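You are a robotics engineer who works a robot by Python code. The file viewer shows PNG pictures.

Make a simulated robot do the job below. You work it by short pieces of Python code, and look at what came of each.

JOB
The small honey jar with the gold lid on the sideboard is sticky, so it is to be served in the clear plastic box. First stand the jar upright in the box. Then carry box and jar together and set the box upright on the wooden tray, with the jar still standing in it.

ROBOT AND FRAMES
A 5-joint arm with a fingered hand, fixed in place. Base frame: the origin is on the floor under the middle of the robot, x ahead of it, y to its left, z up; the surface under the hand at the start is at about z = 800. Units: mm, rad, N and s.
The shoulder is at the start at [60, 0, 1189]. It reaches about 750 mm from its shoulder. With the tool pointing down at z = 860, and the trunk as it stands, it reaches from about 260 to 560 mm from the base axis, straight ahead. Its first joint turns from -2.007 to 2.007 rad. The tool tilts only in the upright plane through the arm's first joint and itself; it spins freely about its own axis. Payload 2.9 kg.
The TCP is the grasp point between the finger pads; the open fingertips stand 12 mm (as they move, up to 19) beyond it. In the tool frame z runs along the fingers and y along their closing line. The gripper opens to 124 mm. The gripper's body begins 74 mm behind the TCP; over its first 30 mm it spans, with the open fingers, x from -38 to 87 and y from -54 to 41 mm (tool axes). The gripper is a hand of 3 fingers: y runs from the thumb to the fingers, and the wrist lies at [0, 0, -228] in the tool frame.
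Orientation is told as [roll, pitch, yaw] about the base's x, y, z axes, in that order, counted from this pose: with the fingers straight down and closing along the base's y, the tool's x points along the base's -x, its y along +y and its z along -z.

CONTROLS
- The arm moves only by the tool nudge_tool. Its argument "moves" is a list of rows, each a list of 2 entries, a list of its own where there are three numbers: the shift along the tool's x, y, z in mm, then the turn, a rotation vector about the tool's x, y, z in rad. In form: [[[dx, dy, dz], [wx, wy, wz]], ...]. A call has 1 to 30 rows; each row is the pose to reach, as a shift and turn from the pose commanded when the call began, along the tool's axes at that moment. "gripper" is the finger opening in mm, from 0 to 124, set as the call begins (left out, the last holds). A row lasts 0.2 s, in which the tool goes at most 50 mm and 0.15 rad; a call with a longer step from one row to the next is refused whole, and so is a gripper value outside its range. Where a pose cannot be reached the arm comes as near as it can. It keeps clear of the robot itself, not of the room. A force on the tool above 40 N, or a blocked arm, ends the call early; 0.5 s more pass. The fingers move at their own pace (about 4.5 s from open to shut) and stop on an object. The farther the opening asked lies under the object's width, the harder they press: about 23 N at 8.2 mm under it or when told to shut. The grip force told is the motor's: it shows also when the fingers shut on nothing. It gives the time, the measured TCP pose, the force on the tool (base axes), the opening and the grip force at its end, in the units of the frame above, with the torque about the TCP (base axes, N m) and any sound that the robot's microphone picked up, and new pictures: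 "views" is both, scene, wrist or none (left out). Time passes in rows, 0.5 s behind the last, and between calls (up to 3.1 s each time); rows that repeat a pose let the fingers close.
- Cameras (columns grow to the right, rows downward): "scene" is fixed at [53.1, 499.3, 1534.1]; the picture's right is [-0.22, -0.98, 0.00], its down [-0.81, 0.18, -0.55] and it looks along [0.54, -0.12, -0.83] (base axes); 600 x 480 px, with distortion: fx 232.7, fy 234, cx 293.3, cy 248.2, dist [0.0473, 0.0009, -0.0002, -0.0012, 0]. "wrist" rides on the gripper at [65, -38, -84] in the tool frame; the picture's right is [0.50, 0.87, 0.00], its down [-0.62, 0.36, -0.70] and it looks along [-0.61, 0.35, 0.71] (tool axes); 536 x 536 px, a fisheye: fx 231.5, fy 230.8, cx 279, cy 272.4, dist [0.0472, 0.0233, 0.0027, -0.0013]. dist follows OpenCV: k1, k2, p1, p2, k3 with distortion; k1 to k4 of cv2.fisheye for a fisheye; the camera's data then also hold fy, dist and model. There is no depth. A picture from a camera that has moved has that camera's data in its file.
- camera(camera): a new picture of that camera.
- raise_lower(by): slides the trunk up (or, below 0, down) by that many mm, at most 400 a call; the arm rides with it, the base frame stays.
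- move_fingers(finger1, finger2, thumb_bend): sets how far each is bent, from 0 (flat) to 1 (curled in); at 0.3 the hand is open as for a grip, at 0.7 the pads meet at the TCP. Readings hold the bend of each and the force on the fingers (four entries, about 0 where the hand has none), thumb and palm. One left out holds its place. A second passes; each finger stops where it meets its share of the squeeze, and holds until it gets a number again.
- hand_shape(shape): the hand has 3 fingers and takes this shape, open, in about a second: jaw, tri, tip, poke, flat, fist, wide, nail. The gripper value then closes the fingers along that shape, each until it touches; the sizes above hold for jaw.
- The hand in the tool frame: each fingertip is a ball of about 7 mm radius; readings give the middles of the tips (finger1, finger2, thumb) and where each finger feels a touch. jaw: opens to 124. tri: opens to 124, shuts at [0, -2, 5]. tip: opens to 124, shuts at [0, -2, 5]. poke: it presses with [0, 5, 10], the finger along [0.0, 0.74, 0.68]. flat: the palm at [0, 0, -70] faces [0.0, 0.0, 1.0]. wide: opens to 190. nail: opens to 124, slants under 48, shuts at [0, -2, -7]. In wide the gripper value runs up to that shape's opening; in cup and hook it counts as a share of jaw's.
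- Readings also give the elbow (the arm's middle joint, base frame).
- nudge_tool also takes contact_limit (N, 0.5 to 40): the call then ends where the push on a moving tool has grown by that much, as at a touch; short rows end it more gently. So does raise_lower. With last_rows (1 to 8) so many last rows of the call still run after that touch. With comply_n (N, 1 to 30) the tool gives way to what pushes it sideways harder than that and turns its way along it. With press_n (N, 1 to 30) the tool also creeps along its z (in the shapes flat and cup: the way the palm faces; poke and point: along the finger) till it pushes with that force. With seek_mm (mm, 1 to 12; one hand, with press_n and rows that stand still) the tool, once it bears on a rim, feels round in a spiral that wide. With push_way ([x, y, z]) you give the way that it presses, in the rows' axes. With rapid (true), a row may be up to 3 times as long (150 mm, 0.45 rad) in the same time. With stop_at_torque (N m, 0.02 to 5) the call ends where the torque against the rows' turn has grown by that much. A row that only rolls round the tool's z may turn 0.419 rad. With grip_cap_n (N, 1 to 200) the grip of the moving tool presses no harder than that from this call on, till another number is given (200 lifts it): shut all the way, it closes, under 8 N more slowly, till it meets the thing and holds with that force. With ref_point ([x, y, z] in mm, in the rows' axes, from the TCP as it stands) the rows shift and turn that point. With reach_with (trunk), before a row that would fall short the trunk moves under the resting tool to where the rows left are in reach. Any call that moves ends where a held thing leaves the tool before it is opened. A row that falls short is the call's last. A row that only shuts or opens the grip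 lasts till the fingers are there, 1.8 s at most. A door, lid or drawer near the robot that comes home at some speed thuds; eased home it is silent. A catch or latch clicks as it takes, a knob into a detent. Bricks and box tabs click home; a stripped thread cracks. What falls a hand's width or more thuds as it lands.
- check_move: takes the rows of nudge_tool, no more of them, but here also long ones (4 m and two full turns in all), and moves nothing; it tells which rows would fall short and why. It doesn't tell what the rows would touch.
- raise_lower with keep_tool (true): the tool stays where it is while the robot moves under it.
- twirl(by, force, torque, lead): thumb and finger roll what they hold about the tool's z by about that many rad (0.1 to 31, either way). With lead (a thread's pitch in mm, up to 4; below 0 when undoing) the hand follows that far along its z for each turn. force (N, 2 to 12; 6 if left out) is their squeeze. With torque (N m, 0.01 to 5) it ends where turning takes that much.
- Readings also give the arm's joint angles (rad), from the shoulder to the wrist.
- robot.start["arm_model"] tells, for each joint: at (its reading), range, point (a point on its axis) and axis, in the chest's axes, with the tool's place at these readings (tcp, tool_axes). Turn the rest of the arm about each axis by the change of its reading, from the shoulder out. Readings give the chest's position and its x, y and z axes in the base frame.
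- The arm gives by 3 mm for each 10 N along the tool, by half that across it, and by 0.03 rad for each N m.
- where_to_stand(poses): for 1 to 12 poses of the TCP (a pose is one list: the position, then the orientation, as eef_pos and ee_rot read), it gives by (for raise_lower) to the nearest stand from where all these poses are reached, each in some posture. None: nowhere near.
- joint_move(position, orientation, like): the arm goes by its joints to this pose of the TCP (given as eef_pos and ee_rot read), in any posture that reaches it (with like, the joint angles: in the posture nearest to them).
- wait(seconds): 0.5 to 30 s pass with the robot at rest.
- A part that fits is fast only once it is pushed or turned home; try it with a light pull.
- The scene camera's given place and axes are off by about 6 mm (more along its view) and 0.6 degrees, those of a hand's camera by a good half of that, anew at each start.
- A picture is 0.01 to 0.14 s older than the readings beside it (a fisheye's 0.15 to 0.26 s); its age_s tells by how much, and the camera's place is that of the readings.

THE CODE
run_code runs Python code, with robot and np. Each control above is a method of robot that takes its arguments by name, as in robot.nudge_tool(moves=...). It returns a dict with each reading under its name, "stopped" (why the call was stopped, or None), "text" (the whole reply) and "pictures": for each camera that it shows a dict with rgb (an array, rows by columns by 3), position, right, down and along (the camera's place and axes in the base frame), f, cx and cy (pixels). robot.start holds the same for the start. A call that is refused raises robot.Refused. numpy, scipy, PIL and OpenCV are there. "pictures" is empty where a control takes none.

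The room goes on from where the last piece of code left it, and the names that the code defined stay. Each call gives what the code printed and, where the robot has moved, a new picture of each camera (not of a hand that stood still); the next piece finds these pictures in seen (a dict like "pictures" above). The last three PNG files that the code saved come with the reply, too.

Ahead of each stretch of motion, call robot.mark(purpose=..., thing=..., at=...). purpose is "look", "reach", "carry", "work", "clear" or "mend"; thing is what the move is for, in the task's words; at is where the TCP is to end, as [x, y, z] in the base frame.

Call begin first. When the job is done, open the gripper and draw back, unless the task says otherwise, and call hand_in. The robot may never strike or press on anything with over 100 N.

Request:
begin()

```text
The code runs in /workdir/runs/start0.
time: 0.0
eef_pos: [338.9, 131.5, 1121.8]
ee_rot: [-0.001, 0.0, -0.002]
wrist_force: [-0.6, 0.2, -0.9]
ft_torque: [0.05, 0.0, 0.01]
grip_width: 124.0
gripper_force: 0.0
shape: jaw
bend: [0.3, 0.3, 0.3]
finger forces: [0.0, 0.1, 0.1, 0.0, 0.1, 0.0]
fingertips: [[58.3, 33.7, 4.5], [-58.9, 34.4, 4.3], [-0.3, -68.8, 4.7]]
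joint angles: [-0.442, 0.265, 0.0, 1.967, 0.0, 0.909, -1.129]
elbow: [155.9, 46.9, 1467.0]
trunk travel left (down, up): [-730.0, 260.0]
chest position: [-0.3, -0.2, 1189.2]
chest axes: [[1.0, -0.0004, -0.0002], [0.0004, 1.0, -0.0016], [0.0002, 0.0016, 1.0]]
at 0 s; pictures: scene, wrist
```

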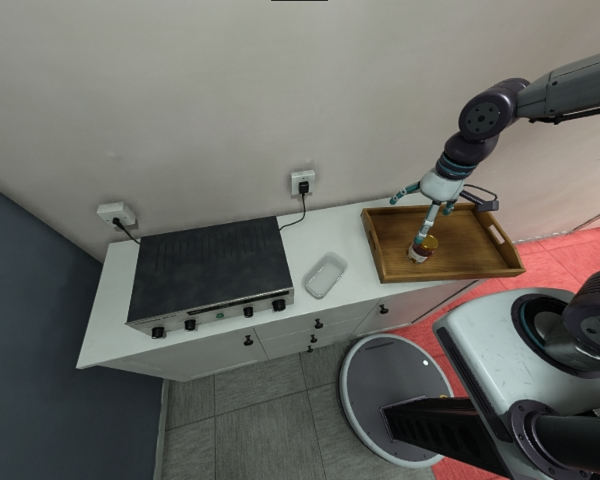

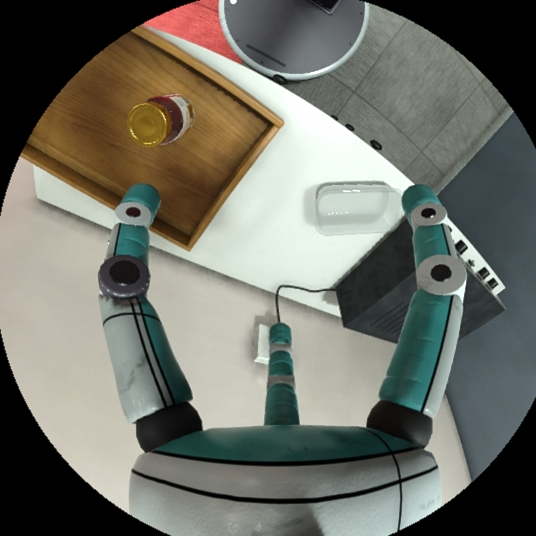

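```python
from PIL import Image
import cv2
S=robot.start
print({k:v for k,v in S.items() if k not in('pictures','text')})
for n,p in S['pictures'].items():
    print(n,{k:v for k,v in p.items() if k!='rgb'})
def crop(p,box,s,name):
    im=Image.fromarray(p['rgb'] if isinstance(p,dict) else p).crop(box)
    im=im.resize((im.width*s,im.height*s),Image.BICUBIC); im.save(name)
P0=S['pictures']
crop(P0['scene'],(280,170,540,320),4,'a.png')
crop(P0['wrist'],(100,60,230,180),7,'b.png')
crop(P0['wrist'],(295,150,425,270),7,'c.png')
```

```text
{'stopped': None, 'time': 0.0, 'eef_pos': [338.9, 131.5, 1121.8], 'ee_rot': [-0.001, 0.0, -0.002], 'wrist_force': [-0.6, 0.2, -0.9], 'ft_torque': [0.05, 0.0, 0.01], 'grip_width': 124.0, 'gripper_force': 0.0, 'shape': 'jaw', 'bend': [0.3, 0.3, 0.3], 'finger forces': [0.0, 0.1, 0.1, 0.0, 0.1, 0.0], 'fingertips': [[58.3, 33.7, 4.5], [-58.9, 34.4, 4.3], [-0.3, -68.8, 4.7]], 'joint angles': [-0.442, 0.265, 0.0, 1.967, 0.0, 0.909, -1.129], 'elbow': [155.9, 46.9, 1467.0], 'trunk travel left (down, up)': [-730.0, 260.0], 'chest position': [-0.3, -0.2, 1189.2], 'chest axes': [[1.0, -0.0004, -0.0002], [0.0004, 1.0, -0.0016], [0.0002, 0.0016, 1.0]], 'arm_model': {'at': [-0.44104, 0.26529, 0.0, 1.96646, 0.0, 0.90967, -1.12923], 'range': [[-1.95477, 1.95477], [-0.31416, 2.70526], [0.0, 0.0], [0.03491, 2.56563], [0.0, 0.0], [-2.00713, 2.00713], [-3.00197, 3.00197]], 'point': [[59.8, -1.7, -99.9], [59.8, -1.9, 0.1], [80.7, 7.9, 85.2], [158.2, 44.2, 275.1], [228.2, 77.2, 256.7], [338.0, 129.2, 162.4], [338.0, 129.3, 92.4]], 'axis': [[0.0002, 0.0016, -1.0], [-0.4269, 0.9043, 0.0014], [0.0, 0.0, 0.0], [-0.4269, 0.9043, 0.0014], [0.0, 0.0, 0.0], [-0.4269, 0.9043, 0.0014], [0.0004, 0.0017, -1.0]], 'slides': [False, False, False, False, False, False, False],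 'tcp': [338.1, 129.6, -65.8], 'tool_axes': [[-1.0, 0.0005, -0.0004], [0.0005, 1.0, 0.0017], [0.0004, 0.0017, -1.0]]}}
scene {'position': array([  53.1,  499.3, 1534.1]), 'right': array([-0.2211, -0.9752,  0.    ]), 'down': array([-0.8124,  0.1842, -0.5532]), 'along': array([ 0.5395, -0.1223, -0.8331]), 'f': 232.7, 'cx': 293.3, 'cy': 248.2, 'fy': 234.0, 'dist': array([ 0.0473,  0.0009, -0.0002, -0.0012,  0.    ]), 'model': 'radial', 'age_s': 0.113}
wrist {'position': array([ 272.9,   96.6, 1205.8]), 'right': array([-0.5009,  0.8655, -0.0012]), 'down': array([0.6169, 0.3579, 0.701 ]), 'along': array([ 0.6071,  0.3504, -0.7131]), 'f': 231.5, 'cx': 279.0, 'cy': 272.4, 'fy': 230.8, 'dist': array([ 0.0472,  0.0233,  0.0027, -0.0013]), 'model': 'fisheye', 'age_s': 0.192}
at 0 s; pictures: a.png, b.png, c.png
```

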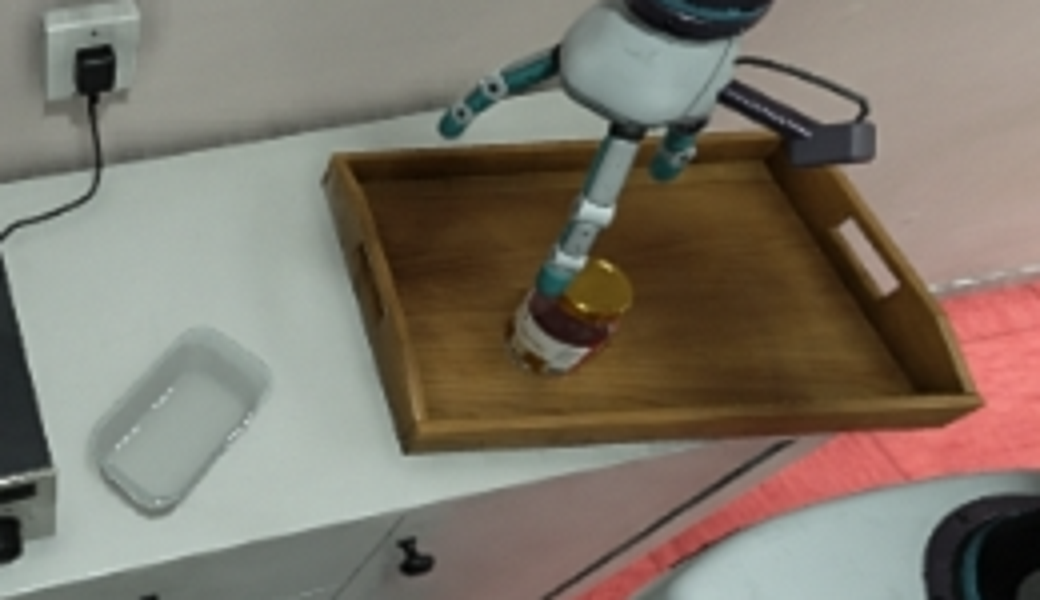

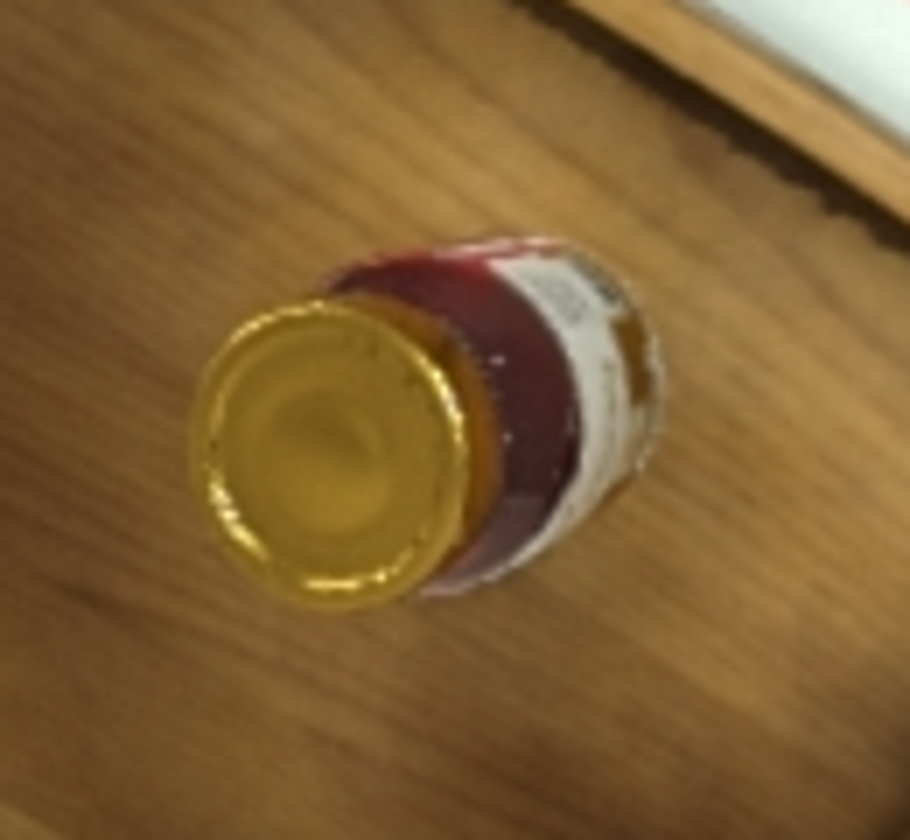

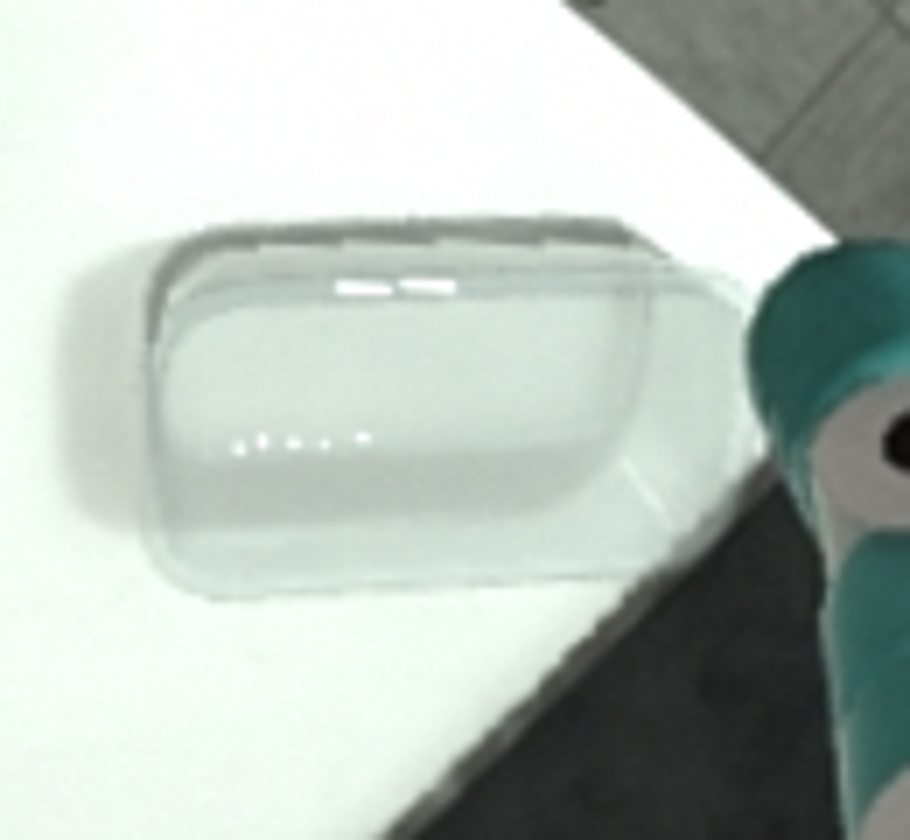

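```python
from scipy.spatial.transform import Rotation as Rot
from scipy.optimize import least_squares
def Kof(p): return np.array([[p['f'],0,p['cx']],[0,p['fy'],p['cy']],[0,0,1.]])
def Rof(p): return np.array([p['right'],p['down'],p['along']],float)
def ray(p,uv):
    uv=np.array(uv,float).reshape(-1,1,2)
    if p['model']=='fisheye':
        x=(uv[:,0,0]-p['cx'])/p['f']; y=(uv[:,0,1]-p['cy'])/p['fy']; rd=np.hypot(x,y); th=rd.copy(); k=p['dist']
        for i in range(30):
            f=th*(1+k[0]*th**2+k[1]*th**4+k[2]*th**6+k[3]*th**8)-rd
            df=1+3*k[0]*th**2+5*k[1]*th**4+7*k[2]*th**6+9*k[3]*th**8
            th-=f/df
        d=np.stack([np.sin(th)*x/rd,np.sin(th)*y/rd,np.cos(th)],1)
    else:
        n=cv2.undistortPoints(uv,Kof(p),np.array(p['dist'],float))[:,0]
        d=np.c_[n,np.ones(len(n))]; d/=np.linalg.norm(d,axis=1)[:,None]
    d=d@Rof(p)
    return d[0] if len(d)==1 else d
def proj(p,X):
    X=np.array(X,float).reshape(-1,3); c=(X-p['position'])@Rof(p).T
    if p['model']=='fisheye':
        r=np.hypot(c[:,0],c[:,1]); th=np.arctan2(r,c[:,2]); k=p['dist']
        td=th*(1+k[0]*th**2+k[1]*th**4+k[2]*th**6+k[3]*th**8)
        return np.c_[p['cx']+p['f']*td*c[:,0]/r,p['cy']+p['fy']*td*c[:,1]/r]
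    return cv2.projectPoints(c,np.zeros(3),np.zeros(3),Kof(p),np.array(p['dist'],float))[0][:,0]
def onz(p,uv,z):
    d=ray(p,uv); return p['position']+d*(z-p['position'][2])/d[2]
def tri(obs):
    A=np.zeros((3,3));b=np.zeros(3)
    for p,uv in obs:
        d=ray(p,uv);M=np.eye(3)-np.outer(d,d);A+=M;b+=M@p['position']
    X=np.linalg.solve(A,b)
    return X.round(1),[round(float(np.linalg.norm(np.cross(X-p['position'],ray(p,uv)))),1) for p,uv in obs]
sc,wr=P0['scene'],P0['wrist']
def U(box,s,x,y): return (box[0]+(x+.5)/s-.5,box[1]+(y+.5)/s-.5)
A_=lambda x,y:U((280,170),4,x,y); B_=lambda x,y:U((100,60),7,x,y); C_=lambda x,y:U((295,150),7,x,y)
print('lid',tri([(sc,A_(597,287)),(wr,B_(330,452))]))
print('tray near left',tri([(sc,A_(408,436)),(wr,(283,122))]))
print('tray far left',tri([(sc,A_(333,155)),(wr,(190,249))]))
for nm,u in dict(nl=(405,436),fl=(333,155),nr=(982,402),fr=(790,133)).items(): print(nm,onz(sc,A_(*u),845))
for u in [(92,450),(150,515),(272,380),(200,326)]: print(onz(sc,A_(*u),845),onz(sc,A_(*u),800))
for u in [(150,300),(150,590),(750,280),(750,570)]: print(onz(wr,C_(*u),845),onz(wr,C_(*u),800))
crop(sc,(295,240,360,305),14,'a.png')
crop(sc,(395,220,455,280),14,'b.png')
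crop(wr,(0,0,536,380),2,'c.png')
```

```text
lid (array([388.9, -37. , 898.3]), [3.3, 3.3])
tray near left (array([322.5, 131.1, 824.3]), [6.5, 6.5])
tray far left (array([630.3,  79.1, 831.5]), [2.8, 2.8])
nl [321.10544655 146.34309436 845.        ]
fl [622.75468563  85.72411582 845.        ]
nr [ 251.89847505 -311.5963518   845.        ]
fr [ 546.94850083 -358.02645905  845.        ]
[364.71257259 397.66769617 845.        ] [385.06167398 391.03084568 800.        ]
[301.59419414 367.06946969 845.        ] [317.82150329 358.43447642 800.        ]
[393.81525839 233.23341841 845.        ] [416.06483991 215.85858723 800.        ]
[459.05197736 276.05180019 845.        ] [485.5616842  261.47311931 800.        ]
[385.09548192 232.95693627 845.        ] [399.08882085 249.96376036 800.        ]
[455.5112166  283.11012934 845.        ] [478.28700581 306.37220201 800.        ]
[293.46978089 358.2046468  845.        ] [296.03530235 390.83272082 800.        ]
[355.28492926 428.37945333 845.        ] [365.56021146 469.75992839 800.        ]
at 0 s; pictures: a.png, b.png, c.png
```

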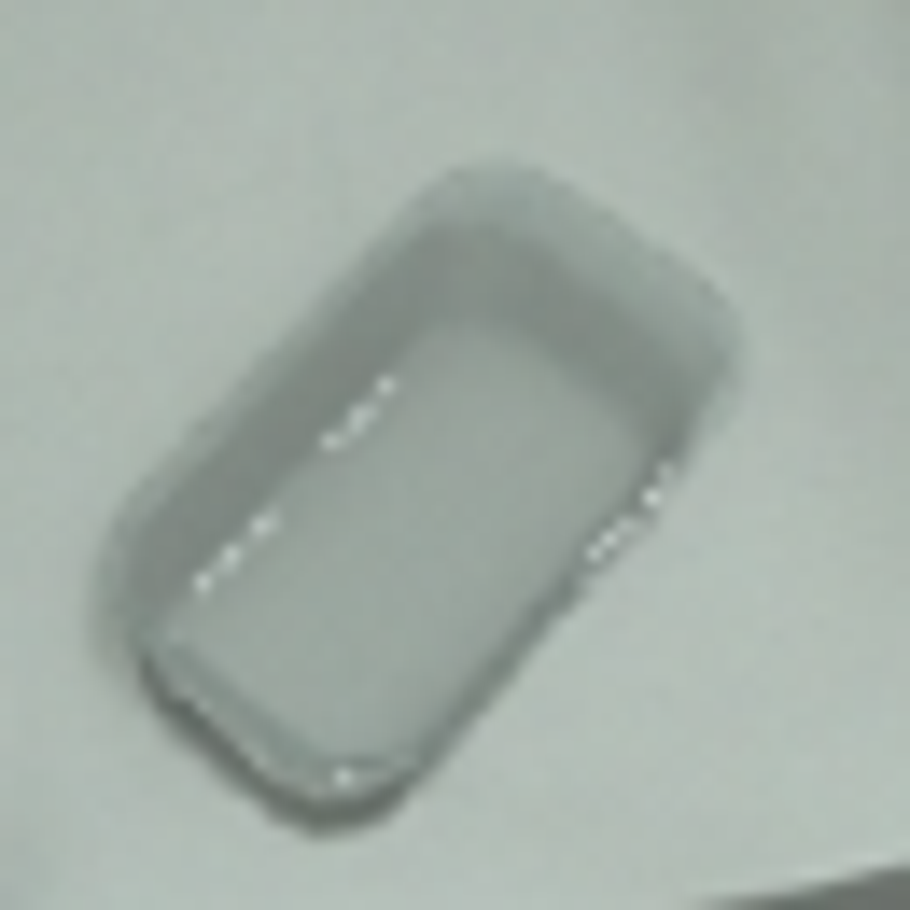

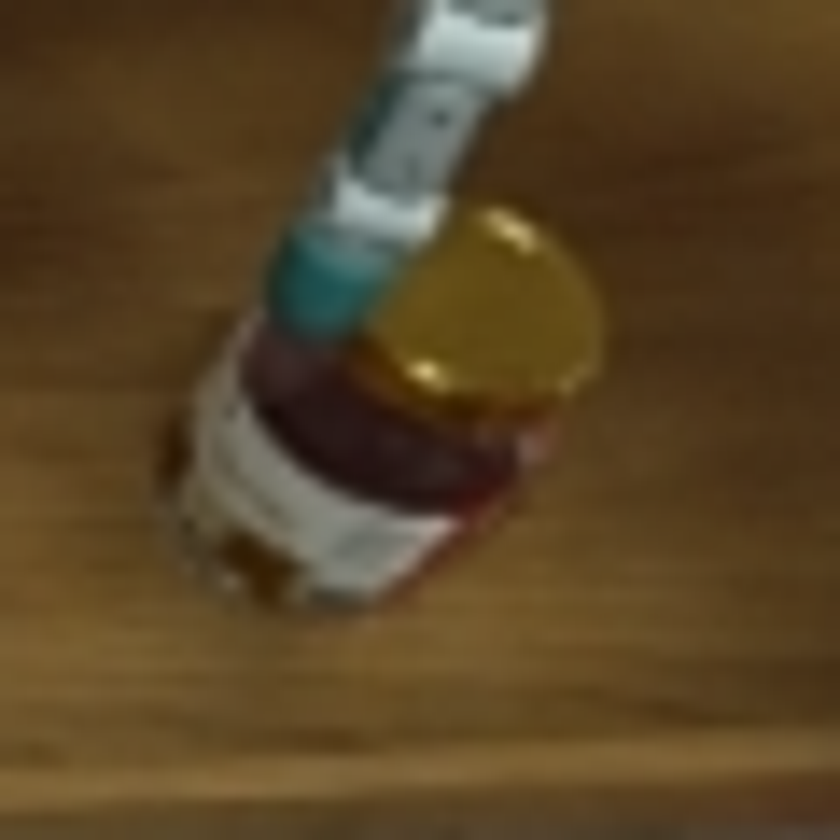

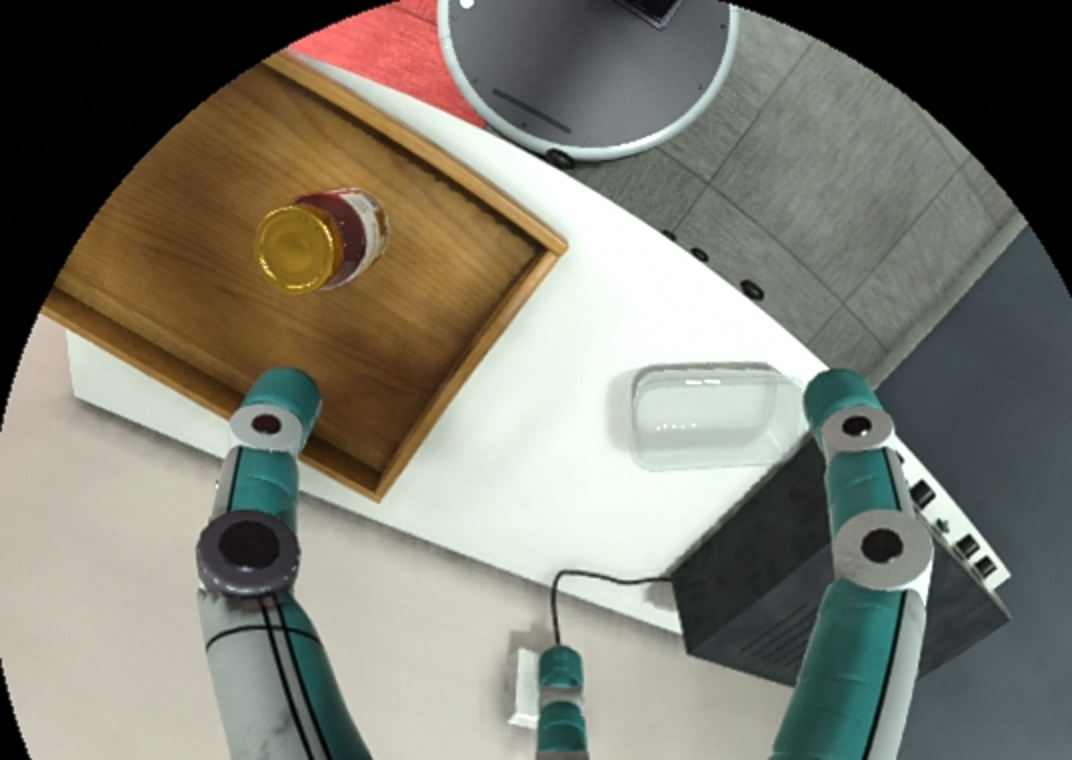

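```python
from PIL import ImageDraw
def overlay(p,box,s,curves,name,gain=None):
    a=p['rgb']
    im=Image.fromarray(a).crop(box)
    if gain:
        x=np.array(im).astype(float); x=np.clip((x-gain[0])/(gain[1]-gain[0]),0,1)*255; im=Image.fromarray(x.astype(np.uint8))
    im=im.resize((im.width*s,im.height*s),Image.BICUBIC); d=ImageDraw.Draw(im)
    for c,col in curves:
        uv=(proj(p,c)-np.array(box[:2])+.5)*s-.5
        for u in uv: d.ellipse([u[0]-1.2,u[1]-1.2,u[0]+1.2,u[1]+1.2],fill=col)
    im.save(name)
def circ(x,y,z,r,n=60):
    t=np.linspace(0,2*np.pi,n,endpoint=False); return np.c_[x+r*np.cos(t),y+r*np.sin(t),np.full(n,z)]
def fitc(P):
    P=np.array(P)[:,:2]; r=least_squares(lambda q:np.linalg.norm(P-q[:2],axis=1)-q[2],[*P.mean(0),25]); return r.x.round(1),np.abs(r.fun).max().round(1)
lidw=[(190,450),(215,360),(300,298),(380,315),(445,375),(472,450),(450,540),(400,595),(340,612),(270,590),(215,530)]
for z in (890,898,905): print(z,fitc([onz(wr,B_(*u),z) for u in lidw]))
D_=lambda x,y:U((0,0),2,x,y)
# sideboard front edge and amplifier
for z in (790,800):
    print('edge w',[onz(wr,D_(*u),z).round() for u in [(400,95),(560,170),(700,268),(800,350)]])
    print('edge s',[onz(sc,u,z).round() for u in [A_(20,592),A_(400,512),A_(700,445),(77,368)]])
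print('amp top far right',tri([(sc,(276,216)),(wr,D_(688,653))]))
print('amp top near left',tri([(sc,(126,323)),(wr,D_(1010,617))]))
print('amp bottom far right',onz(wr,D_(670,572),810), 'bottom mid', onz(wr,D_(780,462),810))
print('amp top near right',onz(sc,(294,288),930))
# fingertips
def Rtool(rpy): return Rot.from_euler('xyz',rpy).as_matrix()@np.diag([-1,1,-1.])
tips=np.array(S['eef_pos'])+np.array(S['fingertips'])@Rtool(S['ee_rot']).T
print(proj(sc,tips),[A_(556,278),A_(452,126),A_(665,168)])
print(proj(wr,tips))
overlay(wr,(100,60,230,180),7,[(circ(389,-37,898,28),'red'),(circ(389,-37,808,35),'blue'),(circ(389,-37,870,35),'green')],'a.png')
overlay(sc,(395,220,455,280),14,[(circ(389,-37,898,28),'red'),(circ(389,-37,808,35),'blue'),(circ(389,-37,870,35),'green')],'b.png')
```

```text
890 (array([390.3, -42. ,  30.7]), np.float64(0.7))
898 (array([387.4, -38.5,  29.9]), np.float64(0.7))
905 (array([384.8, -35.4,  29.3]), np.float64(0.7))
edge w [array([273., -42., 790.]), array([270.,  96., 790.]), array([275., 238., 790.]), array([277., 370., 790.])]
edge s [array([283., 476., 790.]), array([279., 152., 790.]), array([ 281., -123.,  790.]), array([ 282., 1059.,  790.])]
edge w [array([273., -39., 800.]), array([270.,  96., 800.]), array([275., 235., 800.]), array([276., 364., 800.])]
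edge s [array([280., 476., 800.]), array([276., 157., 800.]), array([ 278., -114.,  800.]), array([ 279., 1051.,  800.])]
amp top far right (array([578.9, 440.1, 935.6]), [1.5, 1.5])
amp top near left (array([312.2, 865.9, 932. ]), [4.9, 4.9])
amp bottom far right [579.4954823  440.27834007 810.        ] bottom mid [379.08932978 435.35367122 810.        ]
amp top near right [314.28526474 438.06518884 930.        ]
[[420.23321597 240.85654217]
 [395.19546571 202.4706819 ]
 [448.2031139  212.8799367 ]] [(418.625, 239.125), (392.625, 201.125), (445.875, 211.625)]
[[403.8331633  199.36510335]
 [275.3466271  327.96496898]
 [141.29842237 198.78377805]]
at 0 s; pictures: a.png, b.png
```

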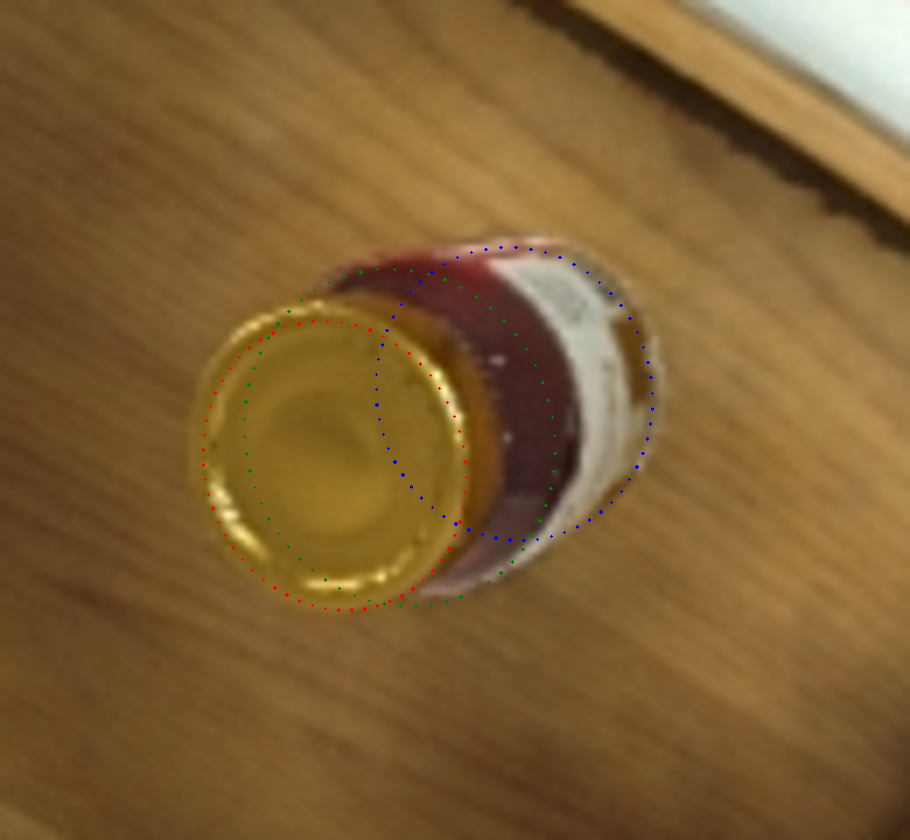

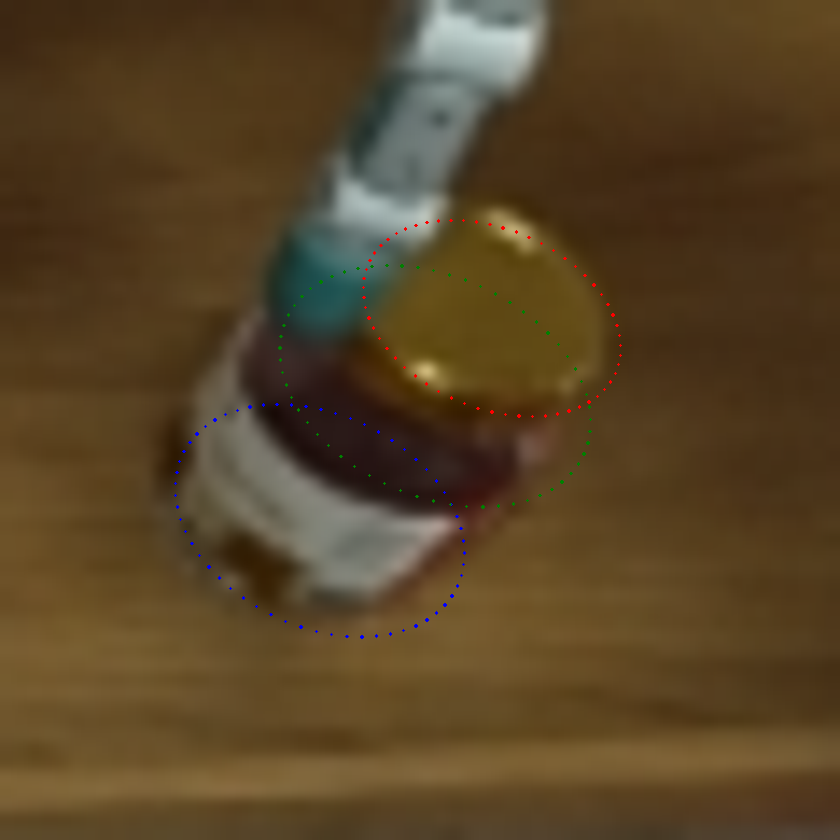

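```python
from scipy.interpolate import CubicSpline
CMD={'p':np.array(S['eef_pos'],float),'R':Rtool(S['ee_rot']),'yaw':S['ee_rot'][2]}
def rows_from(ps,yaws):
    rows=[]
    for p,y in zip(ps,yaws):
        R=Rtool([0,0,y])
        rows.append([(CMD['R'].T@(np.array(p)-CMD['p'])).round(3).tolist(),Rot.from_matrix(CMD['R'].T@R).as_rotvec().round(5).tolist()])
    return rows
def path(ctrl,yaw,step=35,n=None):
    # Bezier through control points, eased in and out
    C=np.array([CMD['p']]+[np.array(c,float) for c in ctrl]); t=np.linspace(0,1,400)
    from math import comb
    k=len(C)-1; B=sum(comb(k,i)*(t**i*(1-t)**(k-i))[:,None]*C[i] for i in range(k+1))
    s=np.r_[0,np.cumsum(np.linalg.norm(np.diff(B,axis=0),axis=1))]
    if n is None: n=int(max(2,np.ceil(1.5*s[-1]/step),np.ceil(1.5*abs(yaw-CMD['yaw'])/0.13)))
    u=np.arange(1,n+1)/n; e=3*u**2-2*u**3
    ps=np.stack([np.interp(e*s[-1],s,B[:,j]) for j in range(3)],1)
    return ps,CMD['yaw']+e*(yaw-CMD['yaw'])
KEYS=['stopped','time','eef_pos','ee_rot','wrist_force','ft_torque','grip_width','gripper_force','bend','finger forces','fingertips','joint angles']
def go(ctrl,yaw,step=35,n=None,hold=0,**kw):
    ps,ys=path(ctrl,yaw,step,n); rows=rows_from(ps,ys); rows+= [rows[-1]]*hold
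    r=robot.nudge_tool(moves=rows,**kw)
    if r['stopped'] is None: CMD.update(p=ps[-1].copy(),R=Rtool([0,0,yaw]),yaw=yaw)
    else: CMD.update(p=np.array(r['eef_pos'],float),R=Rtool(r['ee_rot']),yaw=r['ee_rot'][2])
    print(r['text']); return r
ps,ys=path([[388,-38,1070],[388,-38,955]],0.1)
print(robot.check_move(moves=rows_from(list(ps)+[[388,-38,875],[388,-38,1000],[378,318,1000],[378,318,870],[364,308,835],[364,308,930],[420,-90,930],[420,-90,840]],list(ys)+[0.1]*8))['text'])
robot.mark(purpose='reach',thing='honey jar',at=[388,-38,880])
r=go([[388,-38,1070],[388,-38,955]],0.1,step=42)
R1=r
```

```text
every row is in reach
fingertips at the last pose, as now bent (base frame): [[357.0, -61.0, 836.0], [475.0, -49.0, 836.0], [427.0, -158.0, 836.0]]
time: 3.1
eef_pos: [389.4, -38.4, 955.8]
ee_rot: [-0.001, -0.001, 0.102]
wrist_force: [-1.2, -0.7, -0.5]
ft_torque: [0.0, 0.01, 0.02]
grip_width: 124.0
gripper_force: 0.0
shape: jaw
bend: [0.3, 0.3, 0.3]
finger forces: [0.0, 0.1, 0.0, 0.0, 0.1, 0.0]
fingertips: [[58.3, 33.7, 4.5], [-58.9, 34.4, 4.3], [-0.3, -68.8, 4.7]]
joint angles: [0.117, 0.73, 0.0, 2.058, 0.0, 0.353, -1.789]
elbow: [279.5, -26.4, 1383.9]
joints allow a turn about the tool's z of: [4.712, -1.222]
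trunk travel left (down, up): [-730.0, 260.0]
chest position: [0.4, 1.6, 1189.4]
chest axes: [[1.0, 0.0, -0.0007], [0.0, 1.0, -0.0009], [0.0007, 0.0009, 1.0]]
at 3 s; pictures: scene, wrist
```

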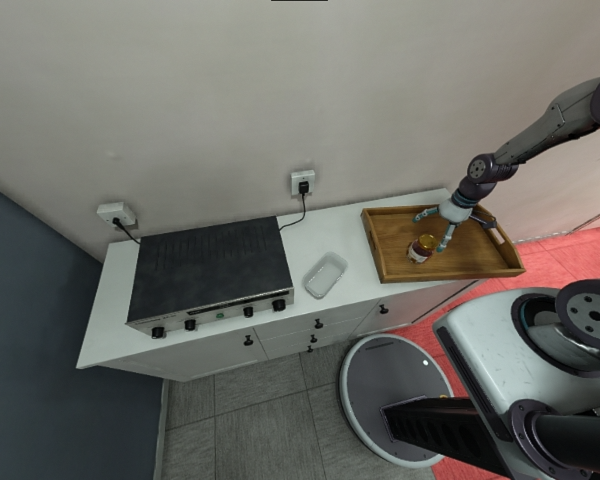

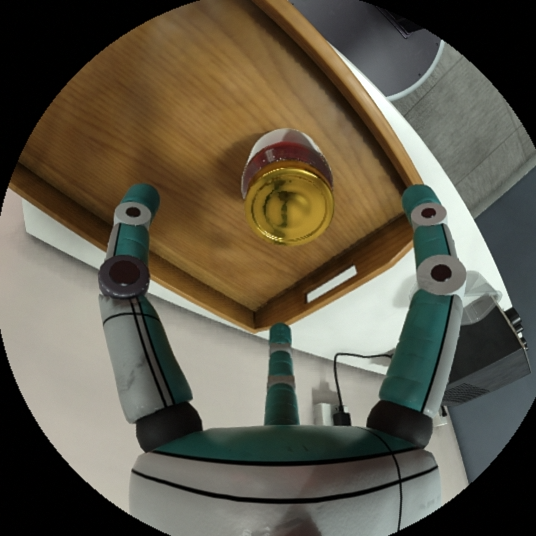

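```python
P1=dict(seen); w1=P1['wrist']; s1=P1['scene']
print({k:v for k,v in w1.items() if k!='rgb'})
print(Rtool(R1['ee_rot']).T@(w1['position']-R1['eef_pos']), Rtool(S['ee_rot']).T@(wr['position']-S['eef_pos']))
print((Rof(w1)@Rtool(R1['ee_rot'])).round(4),(Rof(wr)@Rtool(S['ee_rot'])).round(4))
crop(w1,(225,120,355,250),7,'a.png')
im=Image.new('RGB',(1440,480))
for i,b in enumerate([(110,172,170,232),(250,310,310,370),(390,172,450,232)]):
    im.paste(Image.fromarray(w1['rgb']).crop(b).resize((480,480),Image.BICUBIC),(480*i,0))
im.save('b.png')
crop(s1,(395,195,475,275),11,'c.png')
```

```text
{'position': array([ 326.6,  -81.4, 1041.1]), 'right': array([-0.5842,  0.8116, -0.0022]), 'down': array([0.5774, 0.4176, 0.7016]), 'along': array([ 0.5703,  0.4085, -0.7126]), 'f': 231.5, 'cx': 279.0, 'cy': 272.4, 'fy': 230.8, 'dist': array([ 0.0472,  0.0233,  0.0027, -0.0013]), 'model': 'fisheye', 'age_s': 0.186}
[ 66.76666276 -36.46735801 -85.33038465] [ 65.93006805 -35.11591258 -83.96492608]
[[ 4.985e-01  8.669e-01  8.000e-04]
 [-6.176e-01  3.559e-01 -7.013e-01]
 [-6.082e-01  3.490e-01  7.129e-01]] [[ 5.026e-01  8.645e-01  3.000e-04]
 [-6.162e-01  3.584e-01 -7.014e-01]
 [-6.064e-01  3.523e-01  7.127e-01]]
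at 3 s; pictures: a.png, b.png, c.png
```

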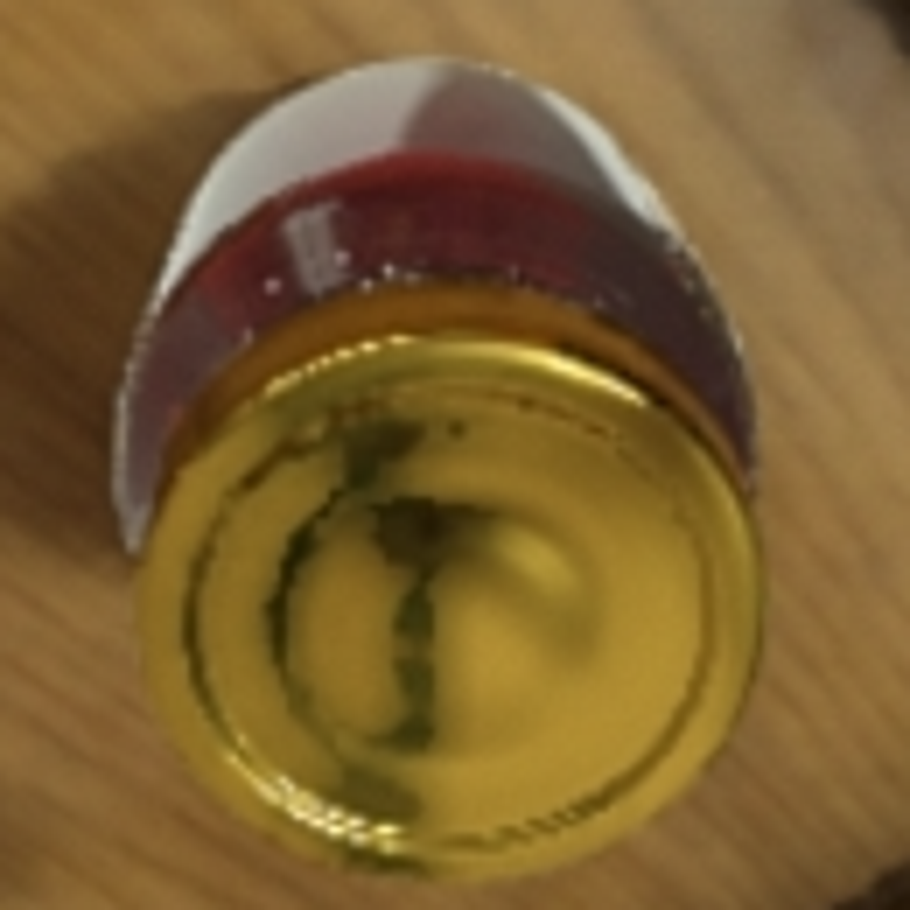

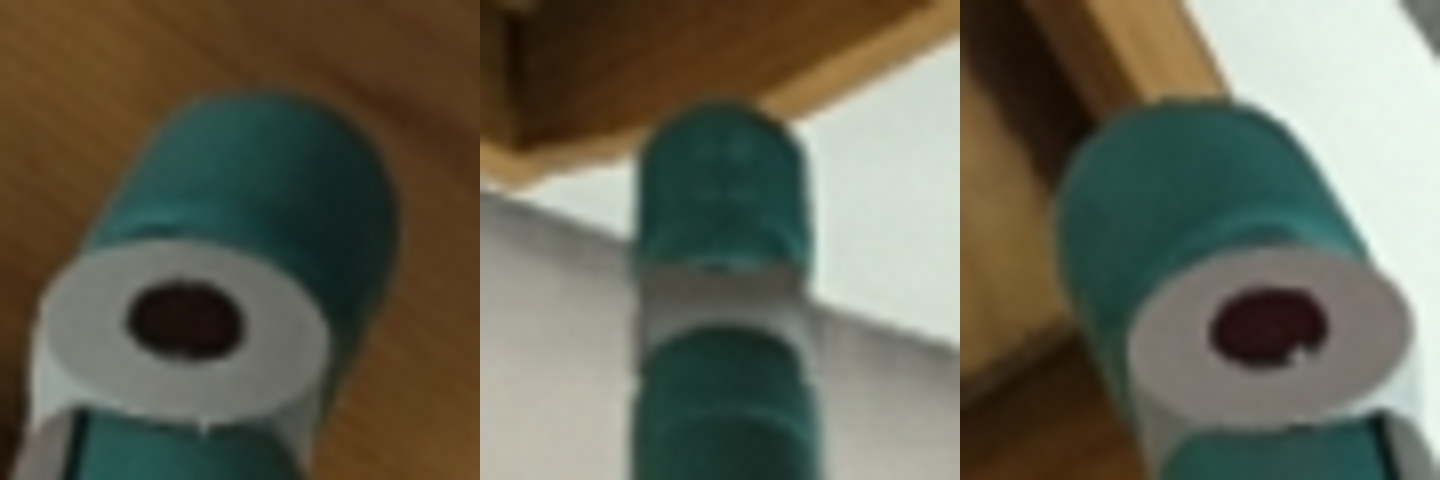

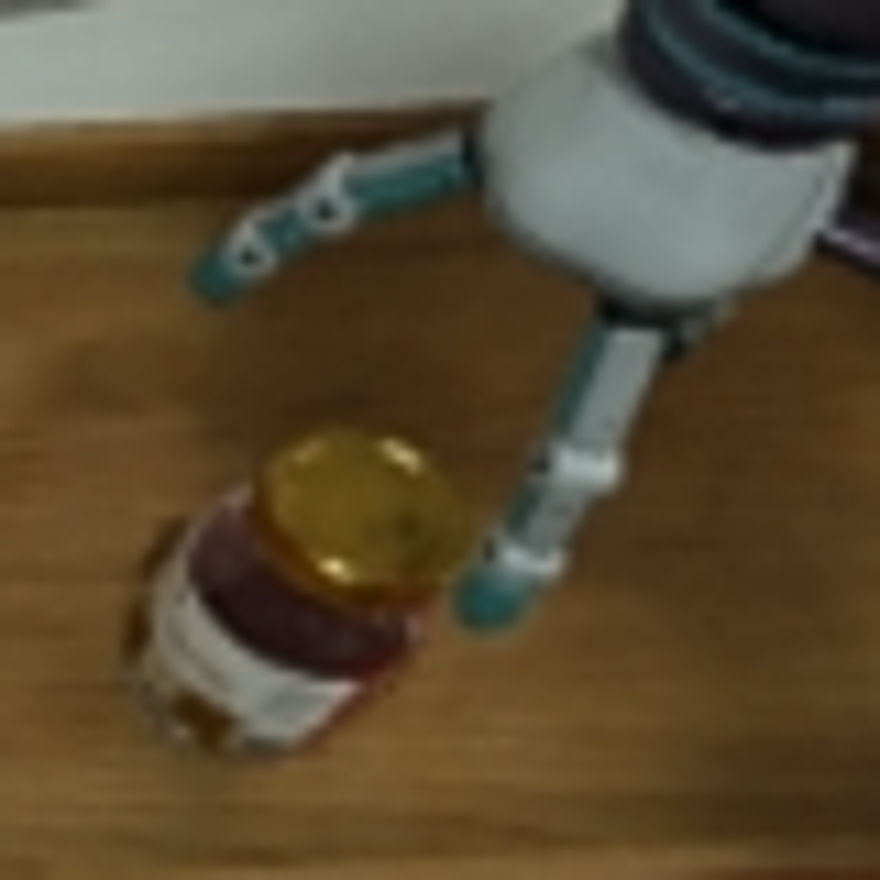

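```python
def rect(p,x0,x1,y0,y1,z,res=1.0):
    xs=np.arange(x1,x0,-res); ys=np.arange(y1,y0,-res)
    X,Y=np.meshgrid(xs,ys,indexing='ij')
    uv=proj(p,np.c_[X.ravel(),Y.ravel(),np.full(X.size,z)]).reshape(*X.shape,2).astype(np.float32)
    return cv2.remap(p['rgb'],uv[...,0],uv[...,1],cv2.INTER_CUBIC)
for nm,p in (('a',wr),('b',w1),('c',s1)):
    Image.fromarray(rect(p,220,720,-400,460,825,0.7)).save(nm+'.png')
E_=lambda x,y:U((225,120),7,x,y)
lid1=[E_(*u) for u in [(136,610),(150,700),(200,785),(290,850),(380,877),(450,884),(560,865),(660,812),(730,730),(762,640),(764,570),(735,480),(660,395),(560,350),(450,335),(350,347),(260,392)]]
lid0=[B_(*u) for u in lidw]
for z in (885,890,895,900,905): print(z,fitc([onz(w1,u,z) for u in lid1]),fitc([onz(wr,u,z) for u in lid0]))
```

```text
885 (array([393.2, -24.5,  34.5]), np.float64(0.4)) (array([392.2, -44.2,  31.2]), np.float64(0.8))
890 (array([391. , -26.4,  33.4]), np.float64(0.4)) (array([390.3, -42. ,  30.7]), np.float64(0.7))
895 (array([388.9, -28.2,  32.3]), np.float64(0.4)) (array([388.5, -39.8,  30.2]), np.float64(0.7))
900 (array([386.8, -30. ,  31.2]), np.float64(0.3)) (array([386.6, -37.6,  29.7]), np.float64(0.7))
905 (array([384.6, -31.8,  30.1]), np.float64(0.3)) (array([384.8, -35.4,  29.3]), np.float64(0.7))
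at 3 s; pictures: a.png, b.png, c.png
```

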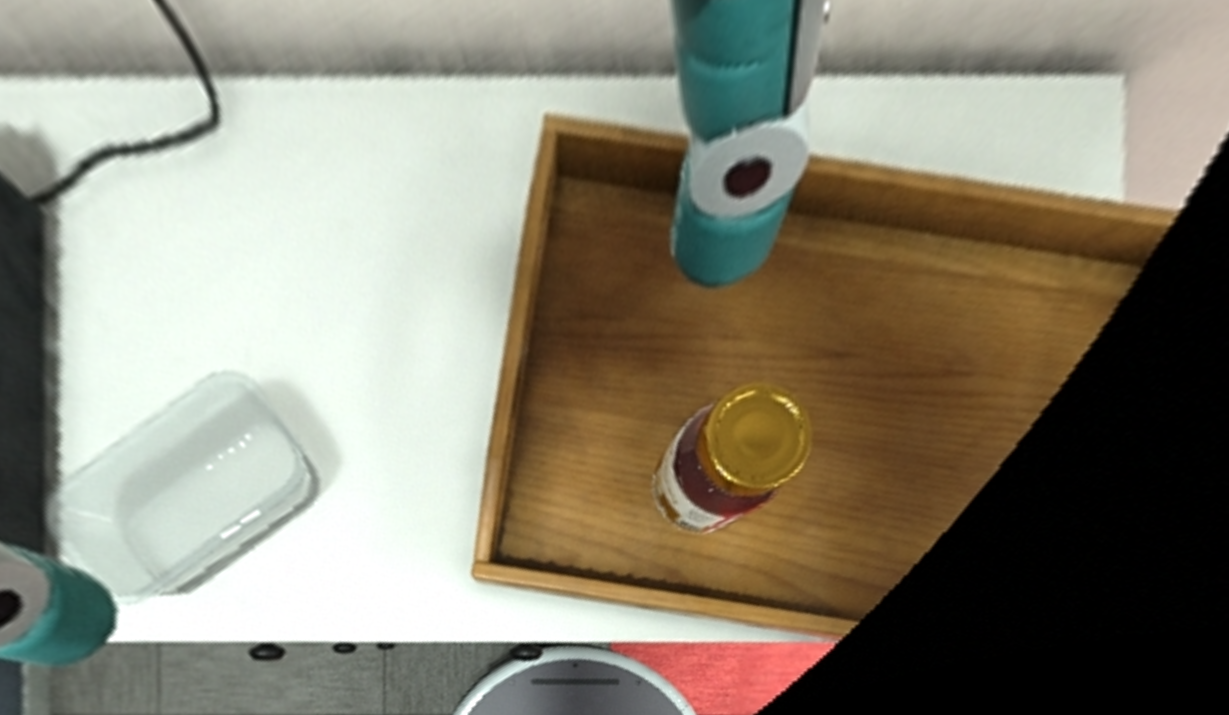

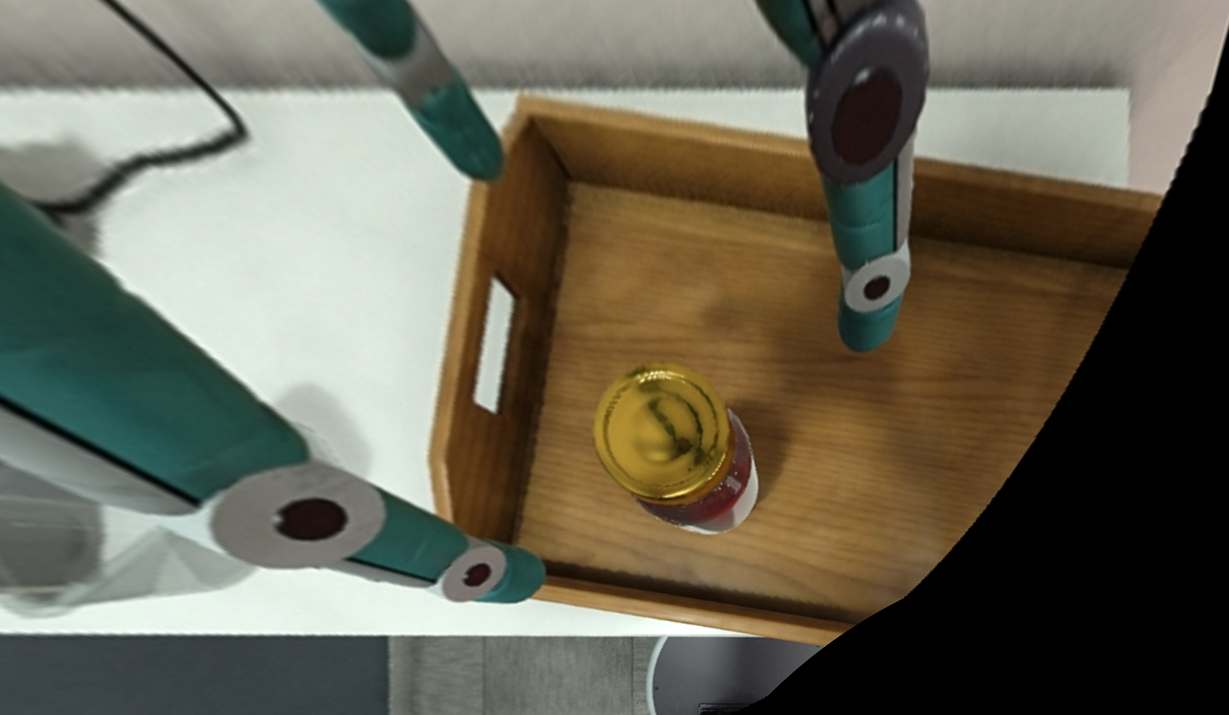

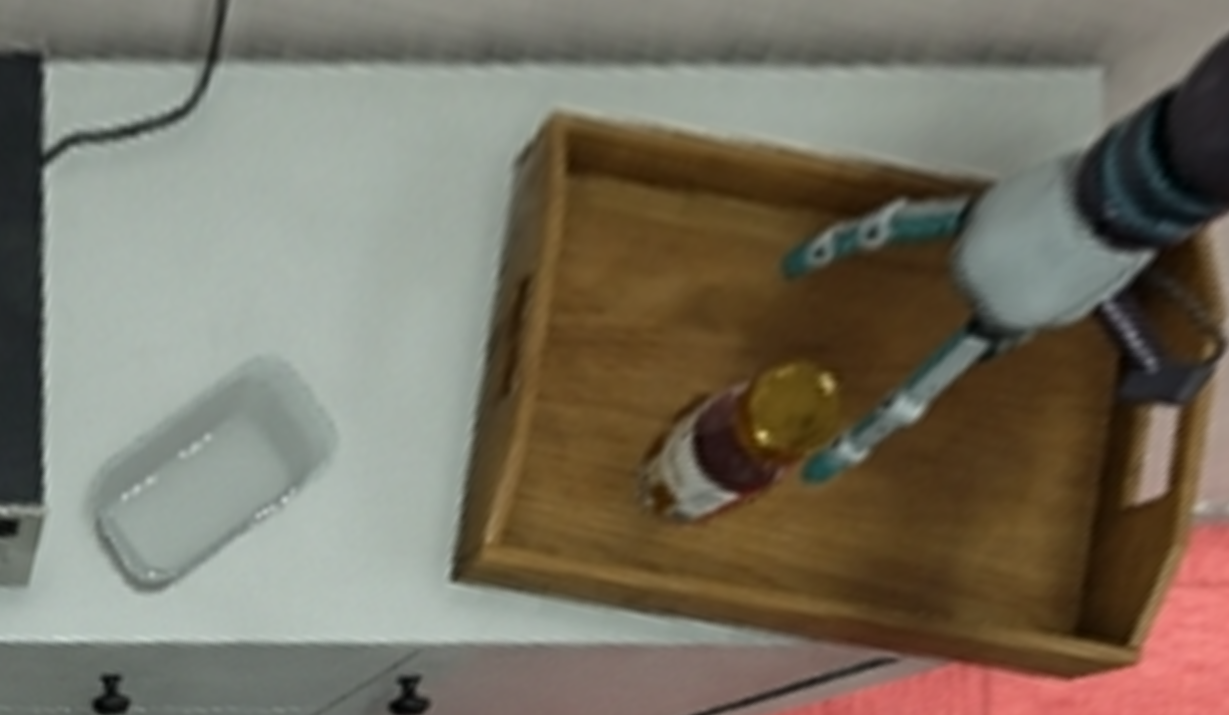

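```python
def RU(p,x,y): return proj(p,[720-.7*y,460-.7*x,825])[0]
def adj(p,q):
    p=dict(p); R=Rof(p); p['position']=p['position']+R.T@q[:3]
    R=Rot.from_rotvec(q[3:6]).as_matrix()@R; p['right'],p['down'],p['along']=R; return p
F_=lambda x,y:U((395,195),11,x,y)
pts=[[('w0',RU(wr,545,114)),('w1',RU(w1,520,95)),('s',RU(s1,555,111))],
     [('w0',RU(wr,1124,75)),('w1',RU(w1,1129,89)),('s',RU(s1,1103,67))],
     [('w0',D_(688,653)),('s',(276,216))]]
front={'w0':[RU(wr,x,642) for x in (200,500,700)],'w1':[RU(w1,100,633),RU(w1,450,635),RU(w1,700,636)],'s':[RU(s1,50,637),RU(s1,400,641),RU(s1,800,644)]}
back={'w0':[RU(wr,x,y) for x,y in ((100,77),(500,77),(1000,75))],'w1':[RU(w1,x,y) for x,y in ((300,91),(700,89),(1050,89))],'s':[RU(s1,x,y) for x,y in ((100,62),(600,64),(1000,66))]}
NT=np.array([[60,34.5,5],[-60,34.5,5],[0,-69,5.]])
t0=np.array(S['eef_pos'])+NT@Rtool(S['ee_rot']).T; t1=np.array(R1['eef_pos'])+NT@Rtool(R1['ee_rot']).T
def res(q):
    cams={'w0':adj(wr,q[:6]),'w1':adj(w1,q[:6]),'s':adj(s1,q[6:12])}
    e=[q[:3]/2.2,q[3:6]/0.004,q[6:9]/np.array([4,4,8]),q[9:12]/0.007]
    lx,ly,lz,lr,xf,xb,zt=q[12:19]; X=q[19:].reshape(-1,3)
    for Xi,o in zip(X,pts):
        for c,u in o: e.append((proj(cams[c],Xi)[0]-u)/0.7)
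    e.append([(np.linalg.norm(onz(cams['w1'],u,lz)[:2]-[lx,ly])-lr)/0.6 for u in lid1])
    e.append([(np.linalg.norm(onz(cams['w0'],u,lz)[:2]-[lx,ly])-lr)/1.0 for u in lid0])
    e.append((proj(cams['s'],[lx,ly,lz])[0]-F_(366,508))/0.5)
    for c in cams:
        e.append([(onz(cams[c],u,zt)[0]-xf)/1.5 for u in front[c]]); e.append([(onz(cams[c],u,zt)[0]-xb)/2.5 for u in back[c]])
    e.append(((proj(cams['s'],t0)-np.array([A_(556,278),A_(452,126),A_(665,168)]))/0.8).ravel())
    e.append(((proj(cams['s'],t1[:2])-np.array([F_(490,600),F_(217,277)]))/0.8).ravel())
    ob=np.array([(418.5,200),(279.7,332.3),(142.6,199.3)])
    e.append(((proj(cams['w0'],t0)-ob)/3).ravel()); e.append(((proj(cams['w1'],t1)-ob)/3).ravel())
    return np.concatenate([np.ravel(x) for x in e])
q0=np.r_[np.zeros(12),385,-35,905,29,272,695,800,630,79,835,695,-355,800,579,440,935]
sol=least_squares(res,q0,x_scale='jac'); q=sol.x
np.set_printoptions(suppress=True,linewidth=150)
print(q[:12].round(4),q[12:19].round(1),q[19:].round(1)); print(sol.fun.round(1))
QW,QS=q[:6].copy(),q[6:12].copy()
W0,W1,SC=adj(wr,QW),adj(w1,QW),adj(s1,QS)
# average several still scene pictures to cut the grain
ims=[robot.camera(camera='scene')['pictures']['scene']['rgb'].astype(float) for i in range(4)]
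SC['rgb']=np.mean(ims,0).astype(np.uint8)
def enh(a,lo,hi): return (np.clip((a.astype(float)-lo)/(hi-lo),0,1)*255).astype(np.uint8)
Image.fromarray(enh(rect(W0,260,500,190,450,850,0.3),150,255)).save('a.png')
Image.fromarray(enh(rect(SC,260,500,190,450,850,0.3),100,200)).save('b.png')
Image.fromarray(enh(rect(W1,260,500,190,450,850,0.3),60,255)).save('c.png')
```

```text
[-2.6372 -1.9223  4.3446 -0.0006 -0.0012 -0.0001 -0.2204  5.0403 -1.9004  0.0008 -0.0069  0.0048] [385.4 -34.6 905.2  29.  272.9 691.2 799.4] [ 622.9   77.7  841.6  696.9 -357.5  795.4  576.9  436.1  932.2]
[-1.2 -0.9  2.  -0.2 -0.3 -0.  -0.1  1.3 -0.2  0.1 -1.   0.7 -0.7  0.2  0.5 -0.3 -0.3 -0.1 -1.   0.1  1.  -0.2  0.5 -0.4  0.1 -0.3 -0.  -0.5 -0.2
  0.   0.5  0.3 -0.2  0.  -0.   0.1 -0.2 -0.1  0.2  0.6  0.7 -0.1 -0.2  0.3  0.  -0.2 -0.7  0.2 -0.5 -0.4  0.  -0.9 -0.2  0.4  0.2 -0.4  0.6  0.2
 -0.2 -0.1  0.  -0.5 -0.5  0.2  0.9  0.  -0.4 -0.2  0.4  0.4  1.2 -0.3 -1.2 -0.3  0.1  0.4 -1.1  0.9  0.4 -0.3 -0.3  0.1 -0.1  0.3  0.5  0.1 -0.4
 -0.3 -0.5 -0.1 -0.8 -0.2 -0.5  0.   0.2 -0.3  0.7  0.4]
at 3 s; pictures: a.png, b.png, c.png
```

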